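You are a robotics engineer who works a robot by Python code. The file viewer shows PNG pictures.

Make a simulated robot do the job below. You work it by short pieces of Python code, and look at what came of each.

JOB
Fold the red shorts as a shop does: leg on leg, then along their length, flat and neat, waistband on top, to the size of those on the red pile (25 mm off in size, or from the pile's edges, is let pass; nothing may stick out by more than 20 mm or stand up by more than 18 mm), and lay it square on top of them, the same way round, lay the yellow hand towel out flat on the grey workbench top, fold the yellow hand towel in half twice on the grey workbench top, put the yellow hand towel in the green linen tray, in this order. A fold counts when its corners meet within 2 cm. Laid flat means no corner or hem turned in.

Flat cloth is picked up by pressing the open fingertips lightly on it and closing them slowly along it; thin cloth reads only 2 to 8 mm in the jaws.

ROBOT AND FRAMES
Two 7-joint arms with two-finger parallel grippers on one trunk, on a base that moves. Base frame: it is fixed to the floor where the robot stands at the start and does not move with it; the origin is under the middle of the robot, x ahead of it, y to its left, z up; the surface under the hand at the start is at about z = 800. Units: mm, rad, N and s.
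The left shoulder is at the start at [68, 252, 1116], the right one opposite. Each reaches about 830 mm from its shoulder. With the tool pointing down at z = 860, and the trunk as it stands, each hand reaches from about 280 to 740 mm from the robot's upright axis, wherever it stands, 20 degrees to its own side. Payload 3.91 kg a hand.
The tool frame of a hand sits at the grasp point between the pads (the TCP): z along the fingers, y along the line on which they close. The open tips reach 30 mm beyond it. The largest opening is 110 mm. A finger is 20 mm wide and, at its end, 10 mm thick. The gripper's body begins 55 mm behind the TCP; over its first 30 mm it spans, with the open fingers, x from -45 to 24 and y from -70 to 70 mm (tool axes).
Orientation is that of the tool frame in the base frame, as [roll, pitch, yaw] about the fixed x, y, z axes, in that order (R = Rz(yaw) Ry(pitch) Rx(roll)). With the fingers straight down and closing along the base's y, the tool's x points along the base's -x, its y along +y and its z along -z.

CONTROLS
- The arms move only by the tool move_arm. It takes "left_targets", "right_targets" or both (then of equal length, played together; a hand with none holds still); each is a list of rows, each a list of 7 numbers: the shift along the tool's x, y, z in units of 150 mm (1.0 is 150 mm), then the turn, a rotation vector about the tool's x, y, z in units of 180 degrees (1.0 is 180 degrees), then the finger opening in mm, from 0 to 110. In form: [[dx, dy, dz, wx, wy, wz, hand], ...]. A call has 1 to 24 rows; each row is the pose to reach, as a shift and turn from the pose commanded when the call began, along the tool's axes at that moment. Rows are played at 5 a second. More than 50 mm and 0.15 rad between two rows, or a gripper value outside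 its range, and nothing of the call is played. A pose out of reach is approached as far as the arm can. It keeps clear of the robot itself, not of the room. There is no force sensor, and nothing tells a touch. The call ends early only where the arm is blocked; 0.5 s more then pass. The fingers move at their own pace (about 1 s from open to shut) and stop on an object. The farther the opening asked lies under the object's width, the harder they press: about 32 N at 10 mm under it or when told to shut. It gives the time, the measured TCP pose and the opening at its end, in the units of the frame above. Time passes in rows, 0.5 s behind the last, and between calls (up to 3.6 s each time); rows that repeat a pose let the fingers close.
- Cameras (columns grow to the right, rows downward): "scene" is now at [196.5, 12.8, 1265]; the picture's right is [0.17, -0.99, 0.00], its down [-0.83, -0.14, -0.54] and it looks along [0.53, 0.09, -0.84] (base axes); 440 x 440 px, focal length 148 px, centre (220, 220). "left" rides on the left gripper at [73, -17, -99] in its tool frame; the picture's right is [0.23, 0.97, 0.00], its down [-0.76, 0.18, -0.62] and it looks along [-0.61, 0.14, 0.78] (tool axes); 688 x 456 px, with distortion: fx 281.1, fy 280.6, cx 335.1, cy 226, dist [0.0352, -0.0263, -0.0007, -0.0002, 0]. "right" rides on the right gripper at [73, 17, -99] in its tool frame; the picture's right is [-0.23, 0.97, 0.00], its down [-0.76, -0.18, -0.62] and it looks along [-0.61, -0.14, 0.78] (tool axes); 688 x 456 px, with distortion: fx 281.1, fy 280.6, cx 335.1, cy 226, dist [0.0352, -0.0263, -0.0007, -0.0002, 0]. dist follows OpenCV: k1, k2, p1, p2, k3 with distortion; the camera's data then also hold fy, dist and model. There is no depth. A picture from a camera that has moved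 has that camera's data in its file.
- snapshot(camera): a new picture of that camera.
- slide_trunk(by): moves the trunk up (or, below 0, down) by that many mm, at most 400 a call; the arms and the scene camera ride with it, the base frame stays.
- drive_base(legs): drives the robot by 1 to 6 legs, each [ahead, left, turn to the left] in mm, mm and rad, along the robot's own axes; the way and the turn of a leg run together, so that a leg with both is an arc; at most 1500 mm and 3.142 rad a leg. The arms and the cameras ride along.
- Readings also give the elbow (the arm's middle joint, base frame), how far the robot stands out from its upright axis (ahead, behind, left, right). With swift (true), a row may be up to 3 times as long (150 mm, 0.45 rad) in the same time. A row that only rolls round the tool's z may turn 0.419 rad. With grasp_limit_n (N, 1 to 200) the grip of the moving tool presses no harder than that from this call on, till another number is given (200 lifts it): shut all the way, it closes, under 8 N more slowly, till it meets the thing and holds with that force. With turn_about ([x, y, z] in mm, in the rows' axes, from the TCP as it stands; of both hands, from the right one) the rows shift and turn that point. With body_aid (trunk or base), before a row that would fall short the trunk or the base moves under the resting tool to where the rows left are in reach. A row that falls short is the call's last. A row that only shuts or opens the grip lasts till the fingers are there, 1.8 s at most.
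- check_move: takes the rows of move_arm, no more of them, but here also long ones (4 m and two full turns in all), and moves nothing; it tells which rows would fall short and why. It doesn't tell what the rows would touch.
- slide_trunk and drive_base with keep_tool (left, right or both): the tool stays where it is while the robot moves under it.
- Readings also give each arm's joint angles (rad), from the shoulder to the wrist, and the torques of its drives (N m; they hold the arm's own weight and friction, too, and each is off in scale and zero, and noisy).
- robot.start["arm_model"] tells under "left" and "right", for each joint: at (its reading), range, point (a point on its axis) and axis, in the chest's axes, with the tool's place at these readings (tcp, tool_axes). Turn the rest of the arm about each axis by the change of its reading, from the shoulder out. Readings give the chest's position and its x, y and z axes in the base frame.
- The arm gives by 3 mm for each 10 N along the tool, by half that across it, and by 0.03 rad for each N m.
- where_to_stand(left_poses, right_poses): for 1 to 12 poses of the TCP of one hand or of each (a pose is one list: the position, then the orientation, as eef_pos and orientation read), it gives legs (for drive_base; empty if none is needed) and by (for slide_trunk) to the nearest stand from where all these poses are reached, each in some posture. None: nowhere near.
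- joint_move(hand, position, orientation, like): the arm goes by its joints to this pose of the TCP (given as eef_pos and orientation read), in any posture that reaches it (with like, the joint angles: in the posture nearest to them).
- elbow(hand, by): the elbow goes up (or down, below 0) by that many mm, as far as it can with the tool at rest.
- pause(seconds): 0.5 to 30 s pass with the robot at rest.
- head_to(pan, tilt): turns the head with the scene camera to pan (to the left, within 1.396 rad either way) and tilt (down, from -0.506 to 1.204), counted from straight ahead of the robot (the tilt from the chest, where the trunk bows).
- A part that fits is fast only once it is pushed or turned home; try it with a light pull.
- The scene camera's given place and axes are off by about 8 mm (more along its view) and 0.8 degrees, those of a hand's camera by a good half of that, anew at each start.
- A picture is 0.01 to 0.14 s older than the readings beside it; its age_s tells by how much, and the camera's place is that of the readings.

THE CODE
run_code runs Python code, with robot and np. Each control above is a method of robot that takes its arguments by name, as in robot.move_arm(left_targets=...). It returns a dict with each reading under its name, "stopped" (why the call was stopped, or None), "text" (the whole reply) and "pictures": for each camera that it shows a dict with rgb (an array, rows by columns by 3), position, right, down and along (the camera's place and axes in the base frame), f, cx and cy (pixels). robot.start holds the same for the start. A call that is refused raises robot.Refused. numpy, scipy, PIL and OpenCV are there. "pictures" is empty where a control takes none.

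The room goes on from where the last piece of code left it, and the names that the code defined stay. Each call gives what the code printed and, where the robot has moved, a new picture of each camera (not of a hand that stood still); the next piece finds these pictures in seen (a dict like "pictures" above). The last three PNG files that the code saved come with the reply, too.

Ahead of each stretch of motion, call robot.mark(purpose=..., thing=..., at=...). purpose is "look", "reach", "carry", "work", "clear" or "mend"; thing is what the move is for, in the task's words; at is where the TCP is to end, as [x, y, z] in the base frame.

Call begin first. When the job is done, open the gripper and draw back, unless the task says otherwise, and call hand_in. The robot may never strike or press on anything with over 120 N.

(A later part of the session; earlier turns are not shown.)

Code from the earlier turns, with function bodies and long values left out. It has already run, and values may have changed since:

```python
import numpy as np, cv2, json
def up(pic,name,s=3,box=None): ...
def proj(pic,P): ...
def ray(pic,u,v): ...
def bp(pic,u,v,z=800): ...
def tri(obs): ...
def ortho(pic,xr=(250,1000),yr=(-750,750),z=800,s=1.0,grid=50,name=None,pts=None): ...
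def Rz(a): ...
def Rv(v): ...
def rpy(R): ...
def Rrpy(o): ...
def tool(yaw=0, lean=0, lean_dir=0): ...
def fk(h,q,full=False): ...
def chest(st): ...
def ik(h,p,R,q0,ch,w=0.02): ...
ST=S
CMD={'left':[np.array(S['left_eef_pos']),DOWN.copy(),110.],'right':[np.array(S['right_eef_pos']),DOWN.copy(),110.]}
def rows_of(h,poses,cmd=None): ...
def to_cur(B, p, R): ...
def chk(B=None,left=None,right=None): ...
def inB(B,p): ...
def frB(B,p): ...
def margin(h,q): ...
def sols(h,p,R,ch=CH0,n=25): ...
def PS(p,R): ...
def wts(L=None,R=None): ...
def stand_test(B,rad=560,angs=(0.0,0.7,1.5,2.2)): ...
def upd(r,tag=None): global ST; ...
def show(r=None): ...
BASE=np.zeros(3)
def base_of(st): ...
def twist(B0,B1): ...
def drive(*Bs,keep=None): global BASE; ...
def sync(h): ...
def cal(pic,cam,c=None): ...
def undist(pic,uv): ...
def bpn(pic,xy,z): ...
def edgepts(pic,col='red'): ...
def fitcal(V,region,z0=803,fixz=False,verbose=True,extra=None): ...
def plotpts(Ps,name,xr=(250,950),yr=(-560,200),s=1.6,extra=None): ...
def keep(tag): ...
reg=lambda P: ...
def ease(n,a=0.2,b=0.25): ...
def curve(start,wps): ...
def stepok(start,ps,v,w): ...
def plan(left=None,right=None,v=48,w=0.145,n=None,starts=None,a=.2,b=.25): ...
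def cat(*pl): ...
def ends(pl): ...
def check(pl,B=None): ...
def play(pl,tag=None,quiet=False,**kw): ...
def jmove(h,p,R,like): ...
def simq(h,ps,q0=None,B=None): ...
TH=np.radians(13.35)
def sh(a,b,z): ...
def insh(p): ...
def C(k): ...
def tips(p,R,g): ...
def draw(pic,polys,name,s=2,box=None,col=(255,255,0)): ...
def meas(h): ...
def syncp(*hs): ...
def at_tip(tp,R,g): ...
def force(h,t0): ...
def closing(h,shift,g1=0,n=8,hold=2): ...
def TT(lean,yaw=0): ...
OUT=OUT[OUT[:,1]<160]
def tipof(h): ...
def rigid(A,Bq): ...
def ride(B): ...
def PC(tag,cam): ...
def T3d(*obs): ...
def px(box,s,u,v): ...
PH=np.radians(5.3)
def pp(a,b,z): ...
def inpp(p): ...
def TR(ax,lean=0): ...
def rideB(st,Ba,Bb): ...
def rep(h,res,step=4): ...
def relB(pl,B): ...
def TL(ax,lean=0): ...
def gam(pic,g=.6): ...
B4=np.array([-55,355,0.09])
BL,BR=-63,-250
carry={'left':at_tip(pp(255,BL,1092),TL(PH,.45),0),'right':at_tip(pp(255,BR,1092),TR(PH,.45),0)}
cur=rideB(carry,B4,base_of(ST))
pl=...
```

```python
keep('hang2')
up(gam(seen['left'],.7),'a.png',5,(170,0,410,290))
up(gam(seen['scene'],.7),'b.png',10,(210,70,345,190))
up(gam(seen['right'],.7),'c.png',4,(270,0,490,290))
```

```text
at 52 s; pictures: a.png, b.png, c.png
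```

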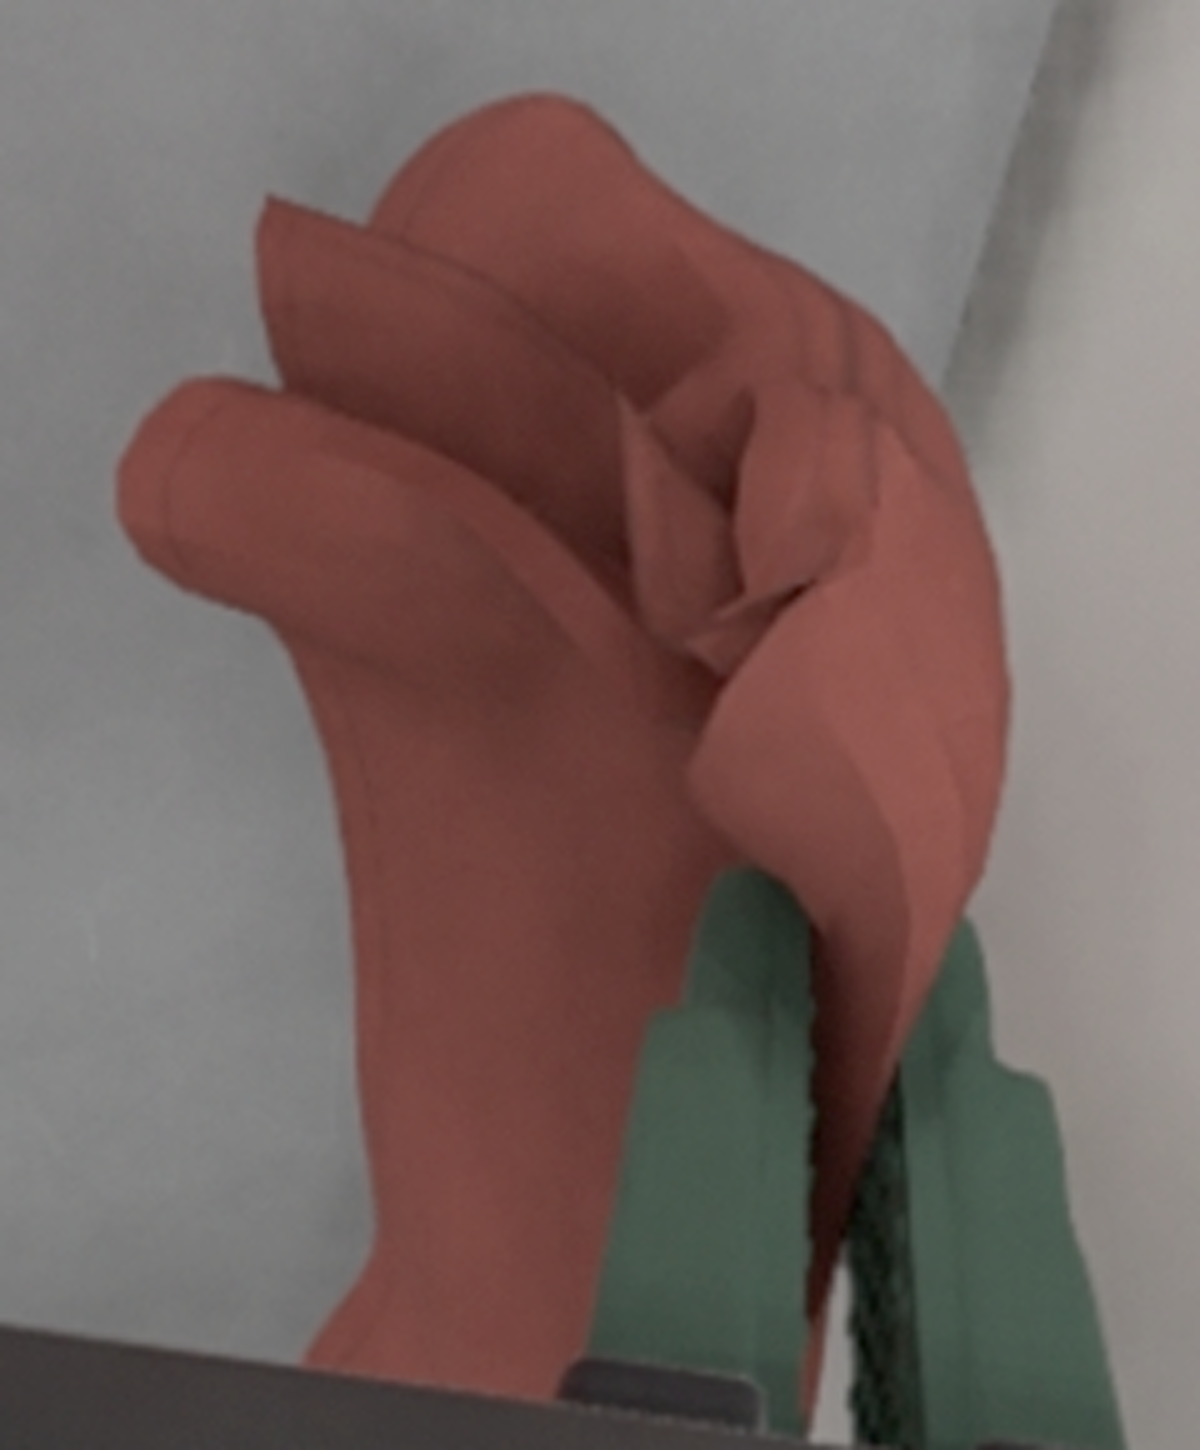

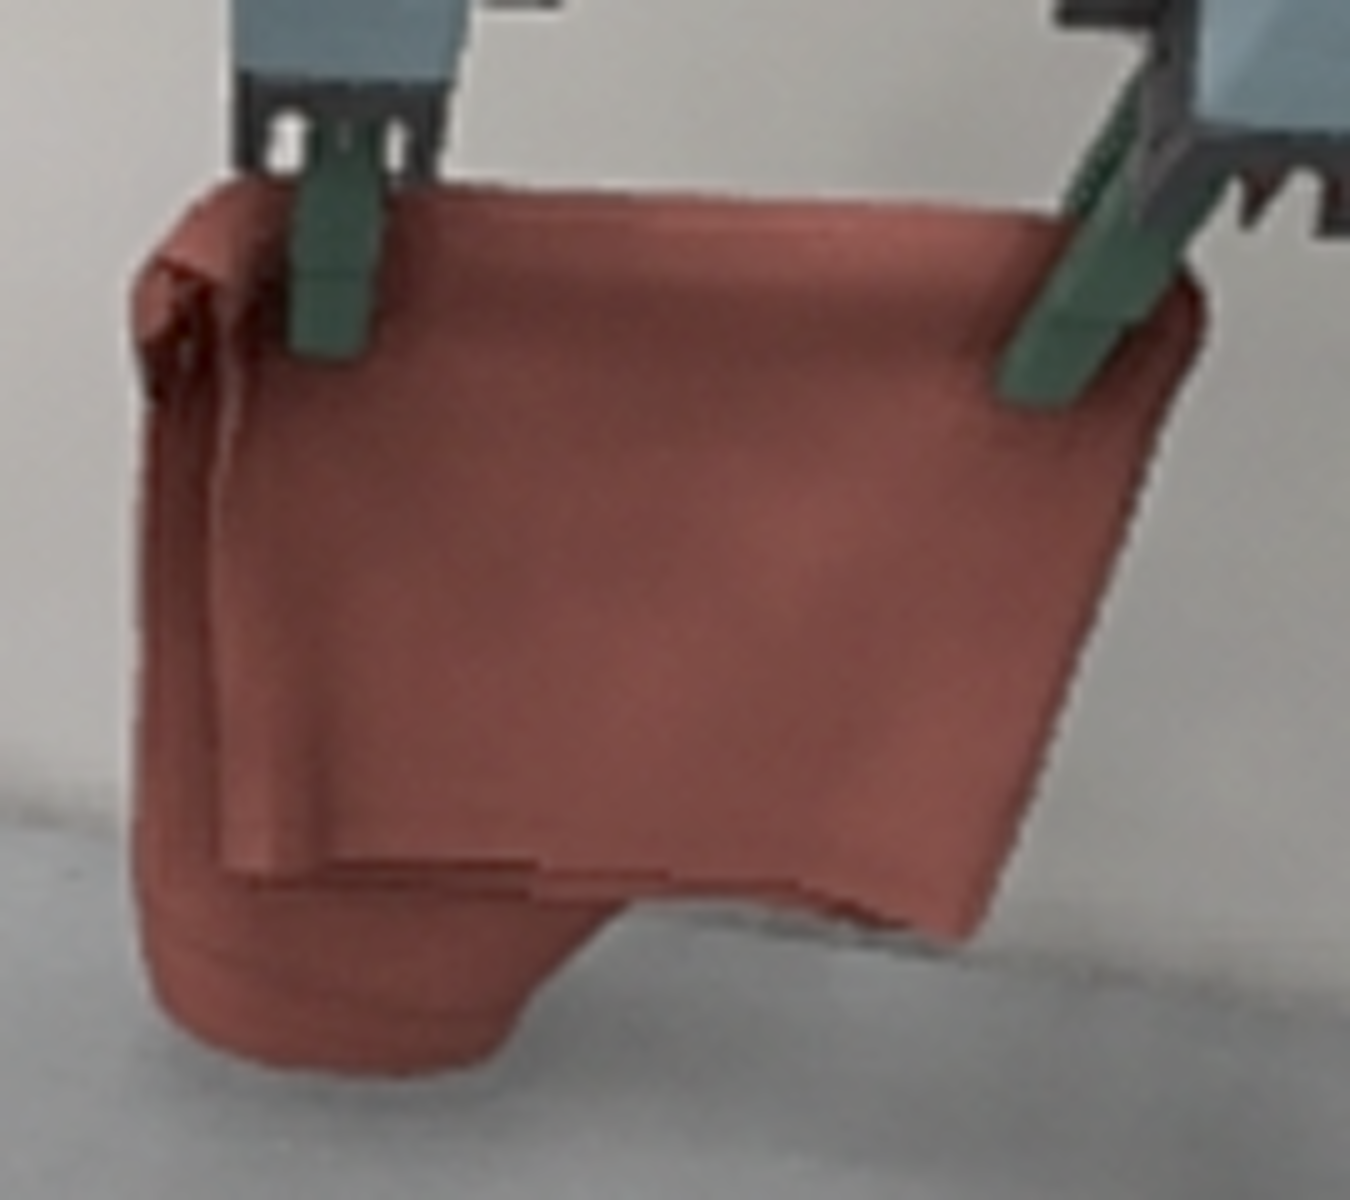

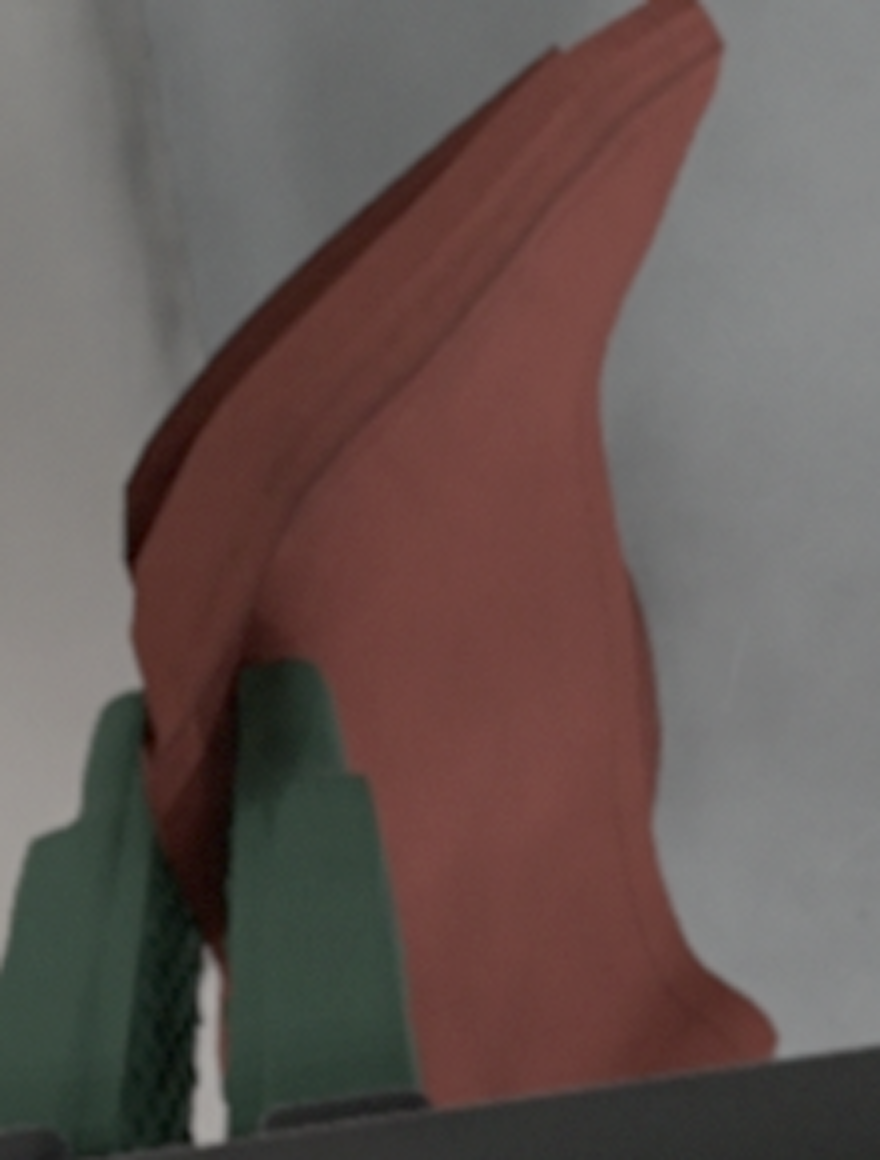

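```python
T3d((C('scene'),*px((210,70),10,170,1020)),(C('left'),*px((170,0),5,545,95)))
T3d((C('scene'),*px((210,70),10,230,870)),(C('left'),*px((170,0),5,200,378)))
T3d((C('scene'),*px((210,70),10,965,945)),(C('right'),*px((270,0),4,710,20)))
print(tipof('left'),tipof('right'))
syncp()
robot.mark(purpose='carry',thing='red shorts',at=list(map(float,carry['left'][0])))
drive(B4)
for h in CMD: print(h,inpp(tipof(h)).round(1),tipof(h)[2].round())
```

```text
[ 821.5 -102.9  795.2] sh [462.4 -23.9] [array([-1.1,  0.2]), array([0.7, 5.3])]
[ 731.  -150.   943.6] sh [363.5 -48.8] [array([-0.7,  0.2]), array([1.1, 3.5])]
[ 783.4 -398.3  938.4] sh [ 357.2 -302.5] [array([-0.6, -0.4]), array([ 1.8, -3.9])]
[ 776.226851   -154.67684303 1090.61643546] [ 807.62773341 -340.87847456 1091.17795779]
stopped: None t 58.8
left [ 628.6  434.  1117.1] err [-1.9 -0.1 -0.6] [-0.     0.003 -0.001] gap 6.9 q [ 2.27  0.04 -1.33  0.88  1.24 -1.59 -0.76] el [318.2, 611.3, 1191.6]
right [ 647.8  245.  1119.1] err [-0.2 -0.9  0.8] [ 0.004  0.005 -0.001] gap 6.8 q [ 2.25  0.36 -1.33  1.13  1.29 -1.6  -0.84] el [359.6, 31.9, 1185.3]
base [-5.25250e+01  3.39658e+02  8.90000e-02] [-50.2, 341.5, 0.088] chest [-1.5, 343.9, 1127.7]
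left [254.7 -74.7] 1090.0
right [ 256.3 -264.5] 1092.0
at 59 s; pictures: scene, right, left
```

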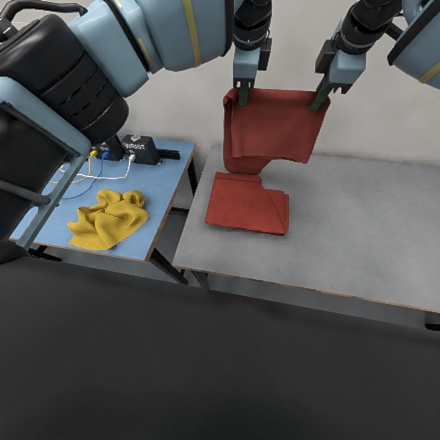

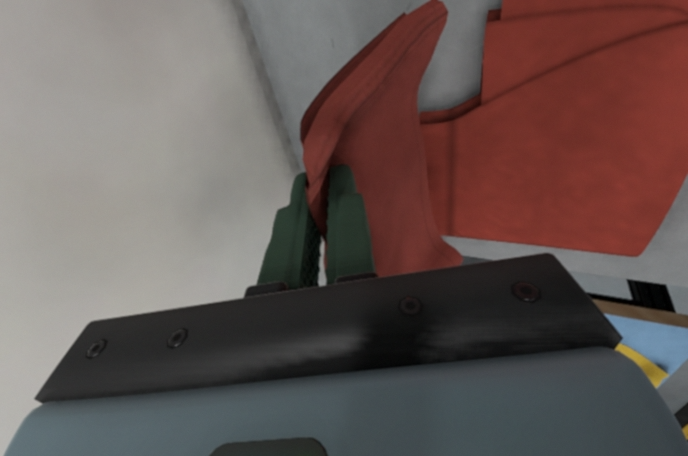

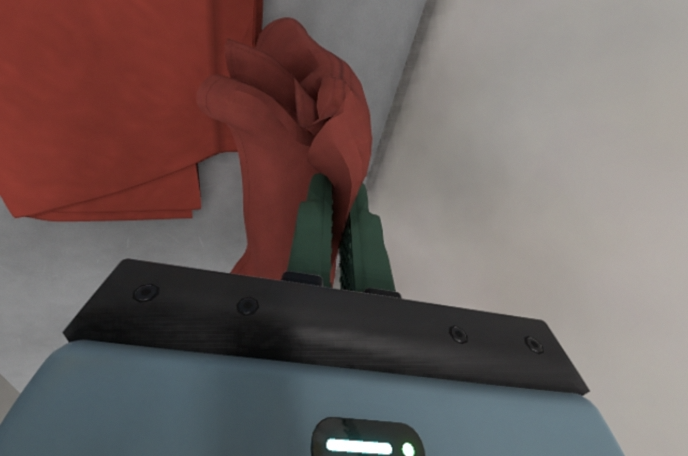

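```python
keep('overpile')
PILE=[pp(0,0,830),pp(264,0,830),pp(264,-190,830),pp(222,-192,830),pp(194,-215,825),pp(194,-307,820),pp(0,-290,825)]
draw(gam(C('scene'),.7),[PILE],'a.png',8,(190,80,340,245))
draw(gam(C('left'),.7),[PILE],'b.png',3,(0,0,420,290))
draw(gam(C('right'),.7),[PILE],'c.png',3,(280,0,688,290))
```

```text
at 59 s; pictures: a.png, b.png, c.png
```

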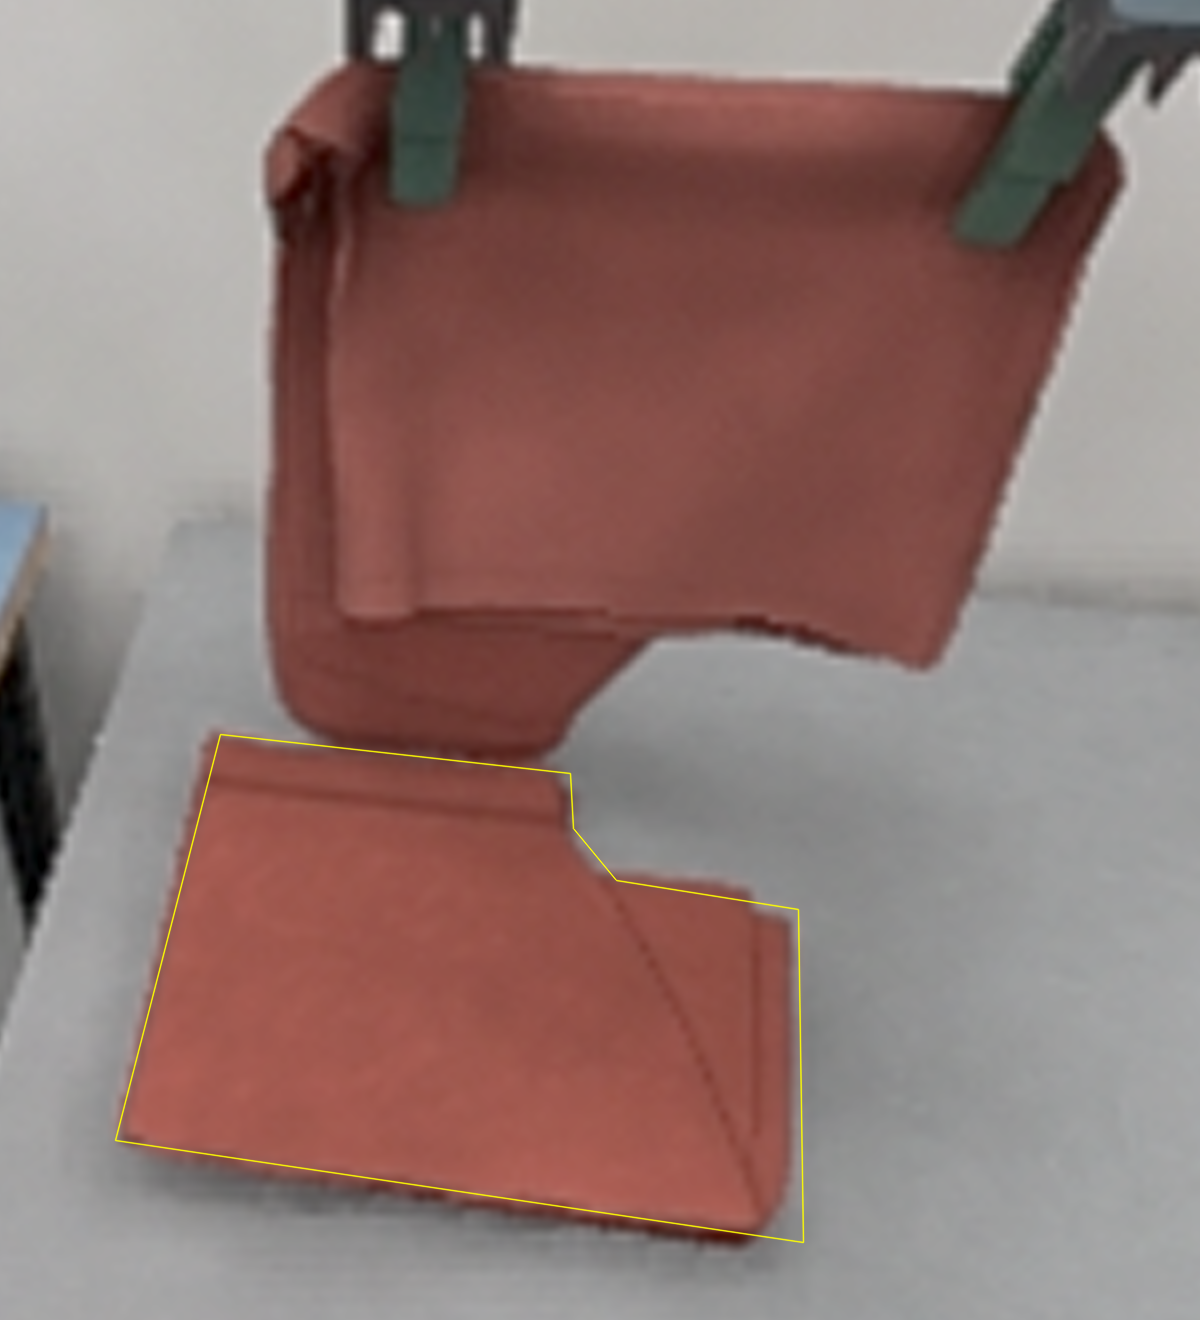

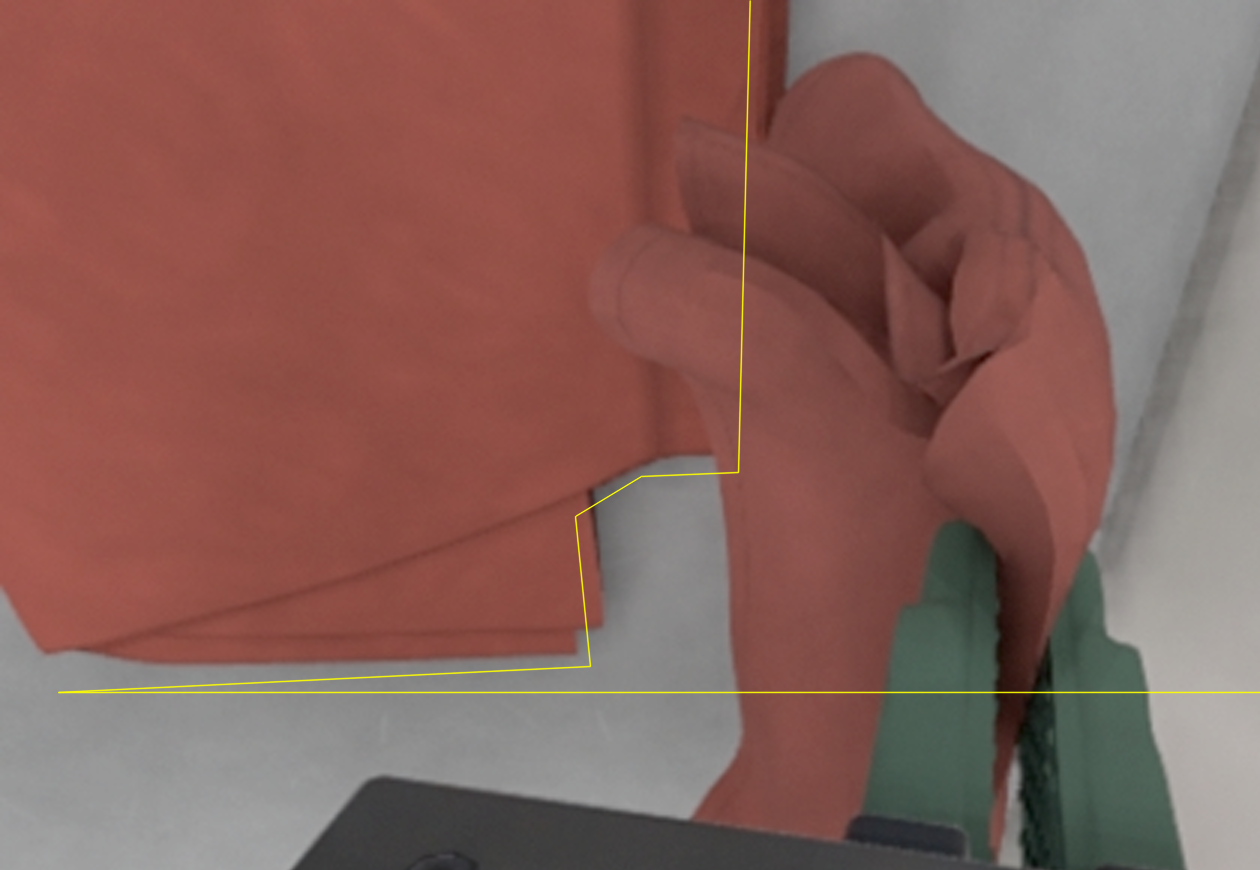

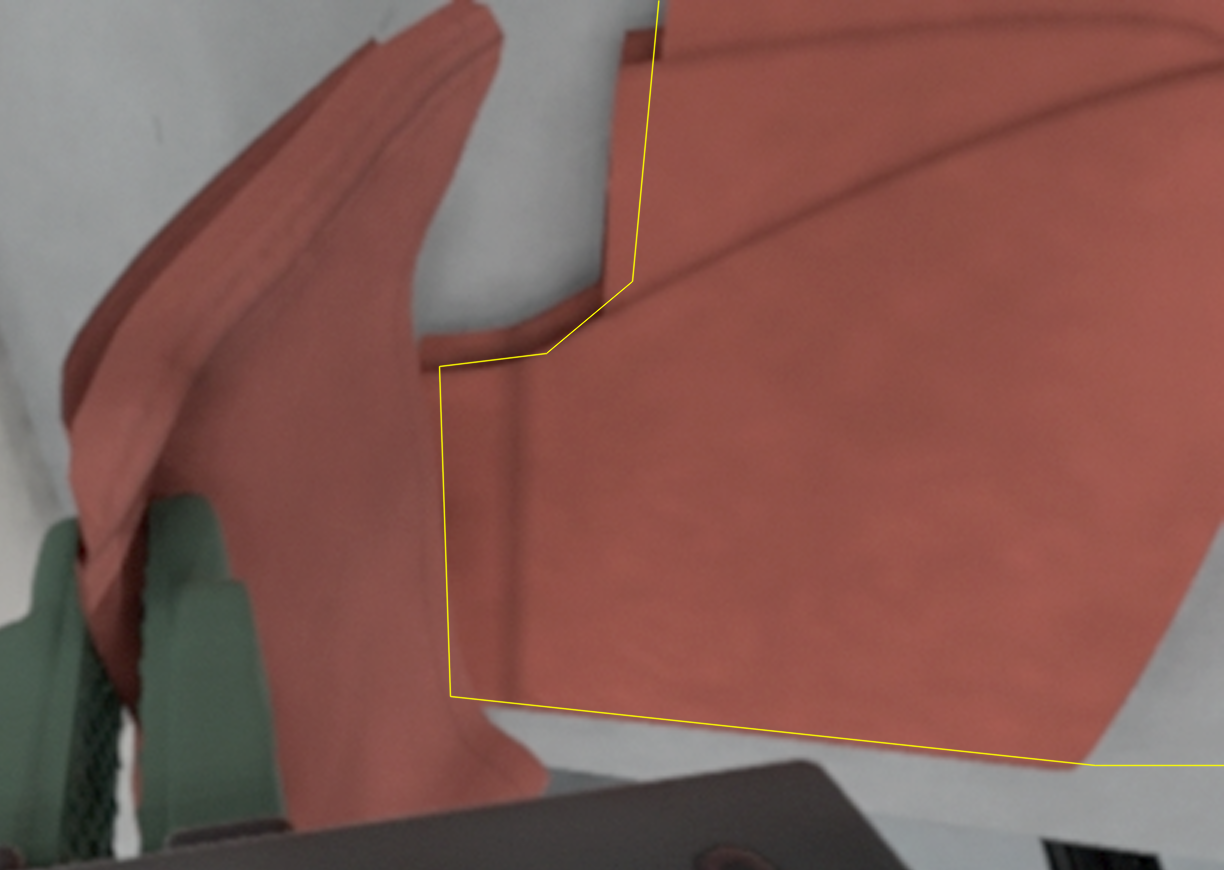

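```python
syncp()
BL,BR=-60,-247
def both(W,g=0): return dict(left=[at_tip(pp(a,BL,z),TL(PH,l),g) for a,z,l in W],right=[at_tip(pp(a,BR,z),TR(PH,l),g) for a,z,l in W])
W1=[(315,1078,.65),(348,1045,.8),(345,1003,.8),(320,972,.8),(262,958,.82),(195,943,.85)]
p1=plan(**both(W1),v=22,a=.15,b=.15)
W2=[(120,905,.9),(72,870,.97),(45,852,1.0)]
p2=plan(**both(W2),v=20,starts=ends(p1))
check(p1);check(cat(p1,p2))
for h in CMD: rep(h,simq(h,cat(p1,p2)[h]))
```

```text
rows 19 | every row is in reach
rows 31 | every row is in reach
left maxerr 0.0 minmargin [0.7  0.45 0.74 0.32 1.64 0.23 2.22] maxstep 0.12 end [ 1.78  0.36 -1.83  2.2   0.19 -1.77  0.28]
right maxerr 0.0 minmargin [0.72 0.69 0.82 0.15 1.59 0.38 2.16] maxstep 0.11 end [ 1.67  0.71 -1.74  2.36  0.07 -1.63  0.13]
at 60 s; pictures: scene
```

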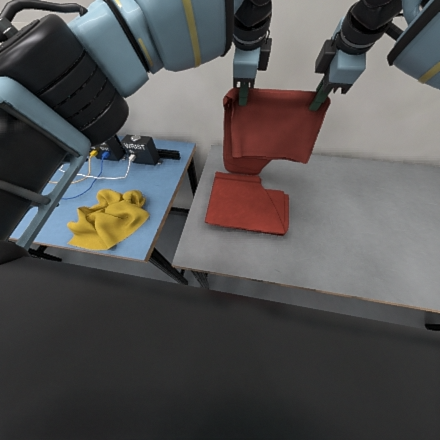

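```python
robot.mark(purpose='carry',thing='red shorts',at=list(map(float,p2['left'][-1][0])))
play(p1);
```

```text
stopped: None t 63.8
left [559.6 441.3 962.2] err [ 1.3 -0.9 -0.6] [-0.003  0.001 -0.001] gap 6.3 q [ 1.99  0.37 -1.57  1.75  0.65 -1.42 -0.11] el [303.8, 714.8, 1092.8]
right [575.1 257.1 962.2] err [-0.4  1.1 -0.6] [ 0.005  0.007 -0.004] gap 6.5 q [ 1.93  0.62 -1.5   1.89  0.65 -1.36 -0.22] el [336.3, -49.7, 1085.3]
base [-5.25250e+01  3.39658e+02  8.90000e-02] [-50.1, 341.4, 0.088] chest [-1.5, 343.4, 1129.4]
at 64 s; pictures: scene, right, left
```

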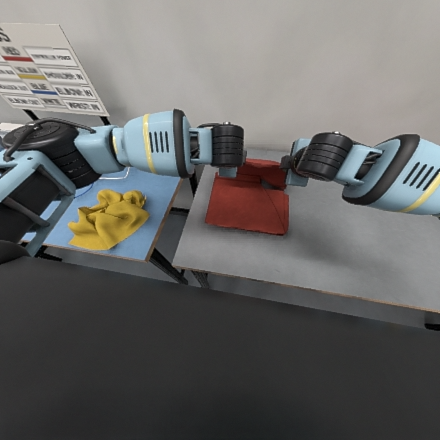

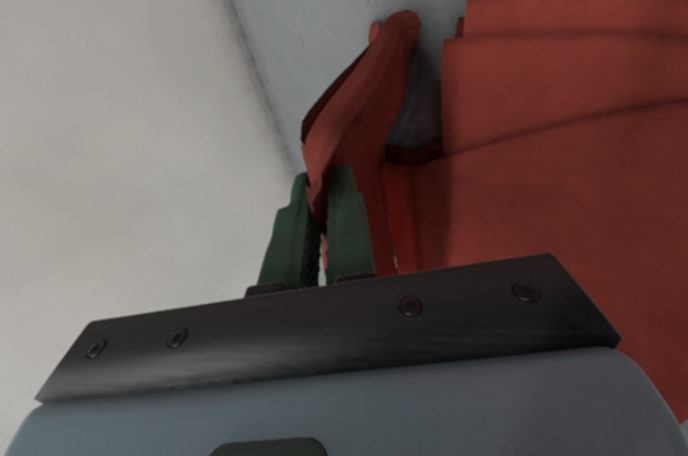

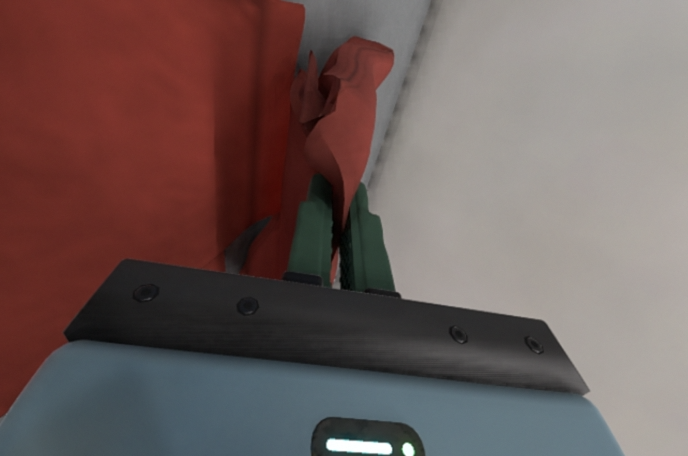

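```python
keep('drape1')
up(gam(C('scene'),.6),'a.png',10,(195,135,320,245))
up(gam(C('left'),.6),'b.png',4,(180,0,430,290))
up(gam(C('right'),.6),'c.png',4,(280,0,540,290))
```

```text
at 64 s; pictures: a.png, b.png, c.png
```

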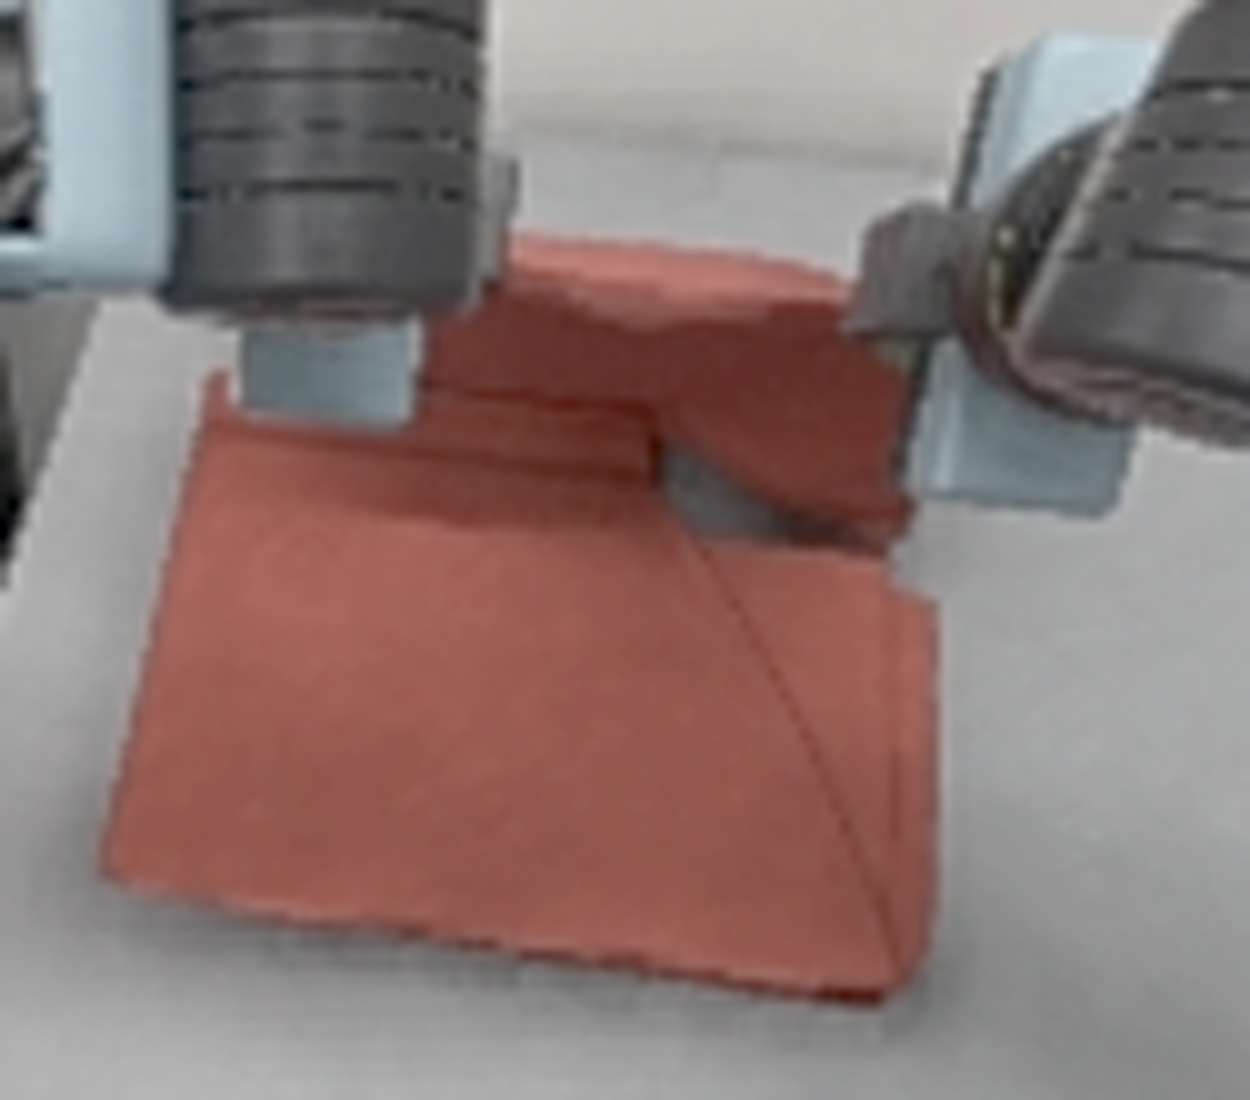

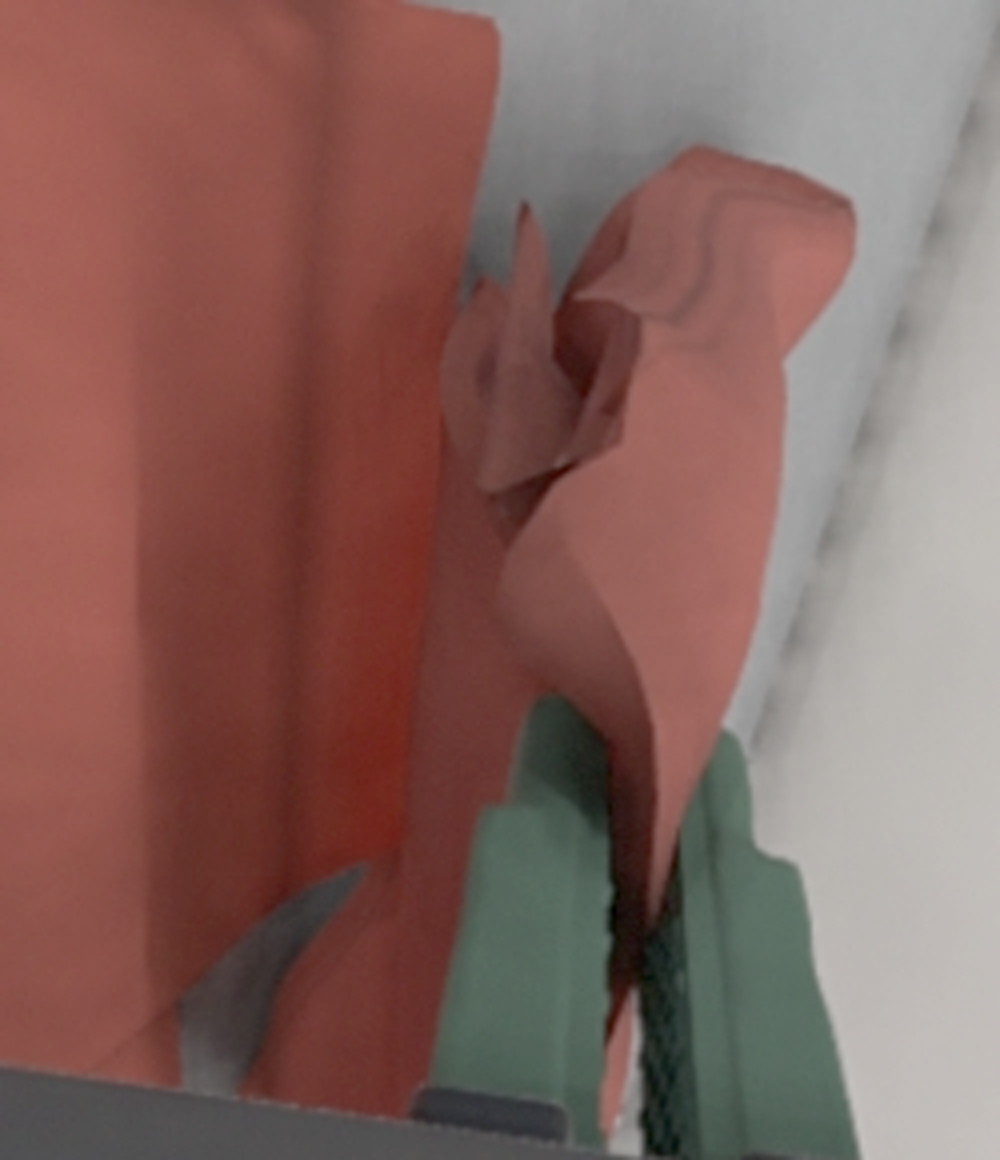

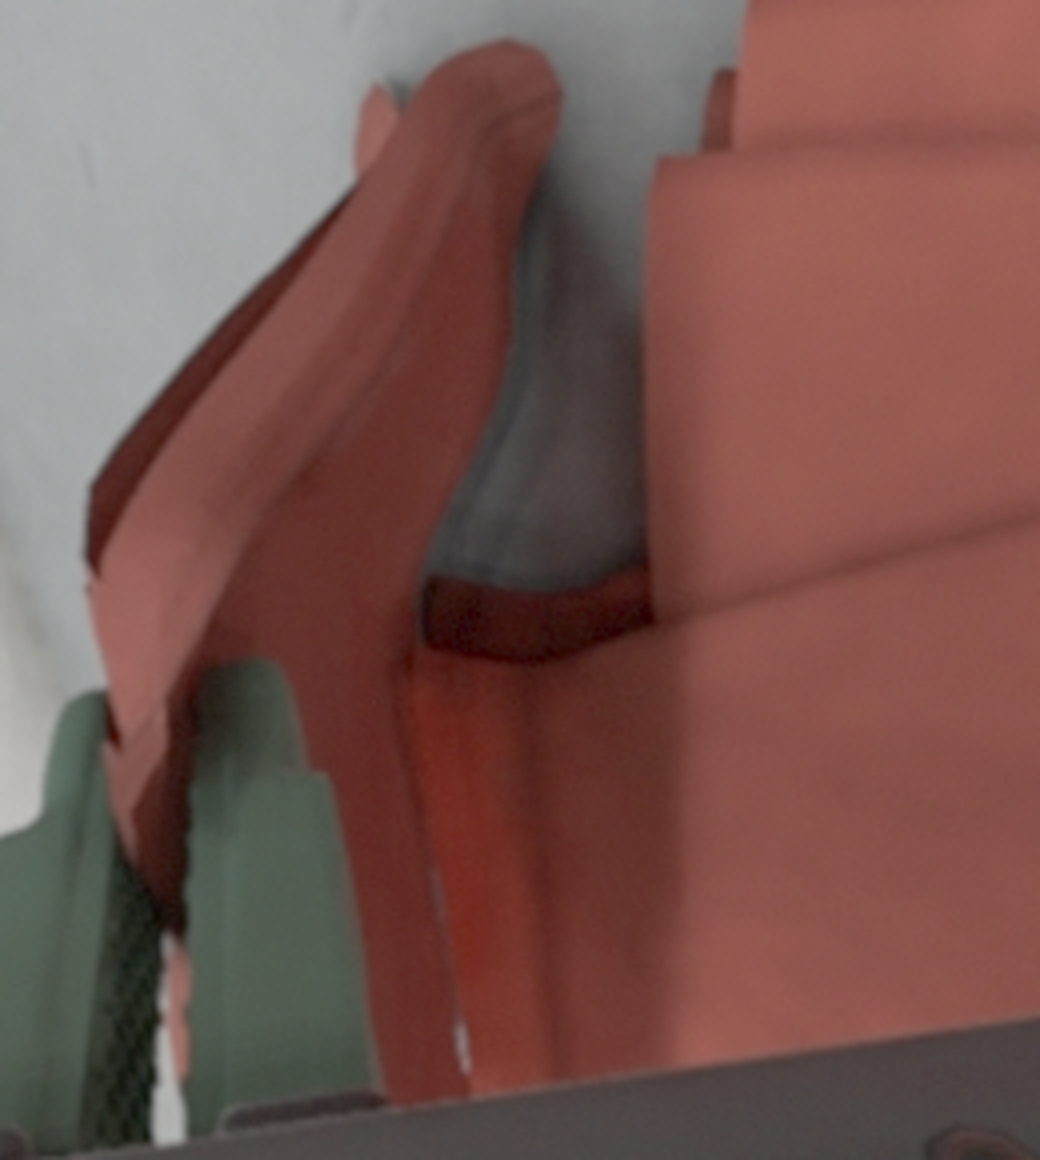

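```python
W2=[(120,908,.9),(70,872,.97),(40,848,1.0)]
p2=plan(**both(W2),v=20,a=.1,b=.3)
play(p2)
for h in CMD: print(h,inpp(tipof(h)).round(1),tipof(h)[2].round())
```

```text
stopped: None t 67.0
left [400.1 427.5 867.2] err [-1.1 -0.1  3. ] [ 0.002  0.004 -0.003] gap 6.9 q [ 1.78  0.36 -1.84  2.21  0.19 -1.79  0.29] el [291.2, 710.6, 1021.1]
right [416.  242.5 864.4] err [-2.5  1.1  0.2] [0.003 0.006 0.   ] gap 6.6 q [ 1.66  0.7  -1.75  2.37  0.05 -1.65  0.14] el [302.8, -74.8, 1005.6]
base [-5.25250e+01  3.39658e+02  8.90000e-02] [-50.1, 341.4, 0.088] chest [-0.3, 342.6, 1128.2]
left [ 38.8 -60.1] 851.0
right [  37.5 -245.6] 848.0
at 67 s; pictures: scene, right, left
```

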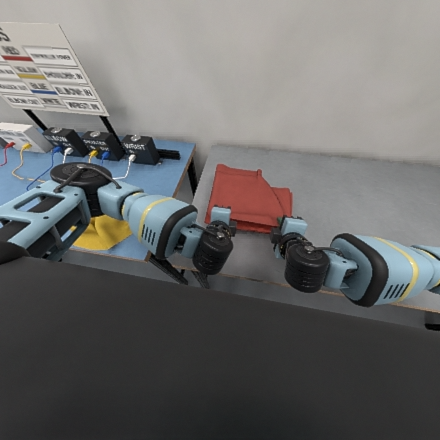

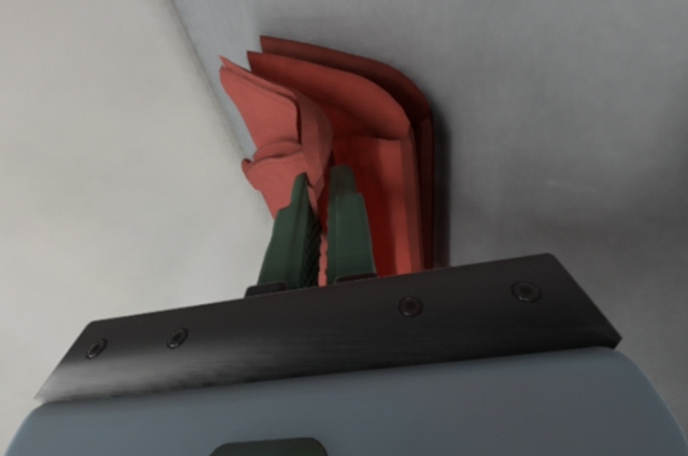

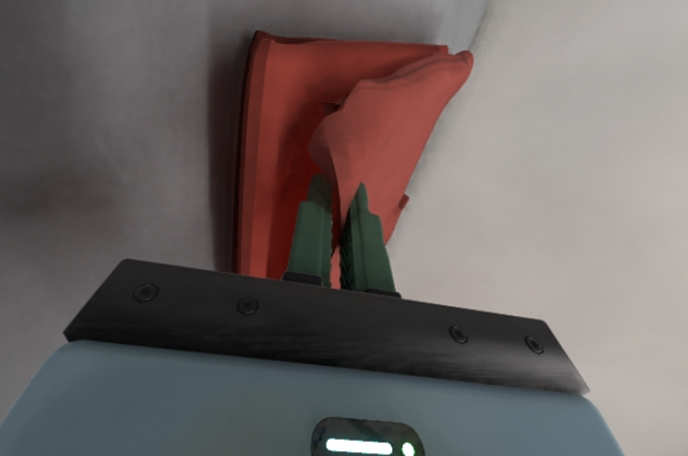

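```python
keep('drape2')
def PILEz(z): return [pp(2,3,z),pp(267,3,z),pp(267,-185,z),pp(224,-187,z),pp(197,-212,z),pp(197,-302,z),pp(30,-295,z),pp(2,-280,z)]
draw(gam(C('scene'),.6),[PILEz(845)],'a.png',10,(195,145,320,255))
up(gam(C('left'),.6),'b.png',4,(210,10,500,290))
up(gam(C('right'),.6),'c.png',4,(200,10,470,290))
```

```text
at 67 s; pictures: a.png, b.png, c.png
```

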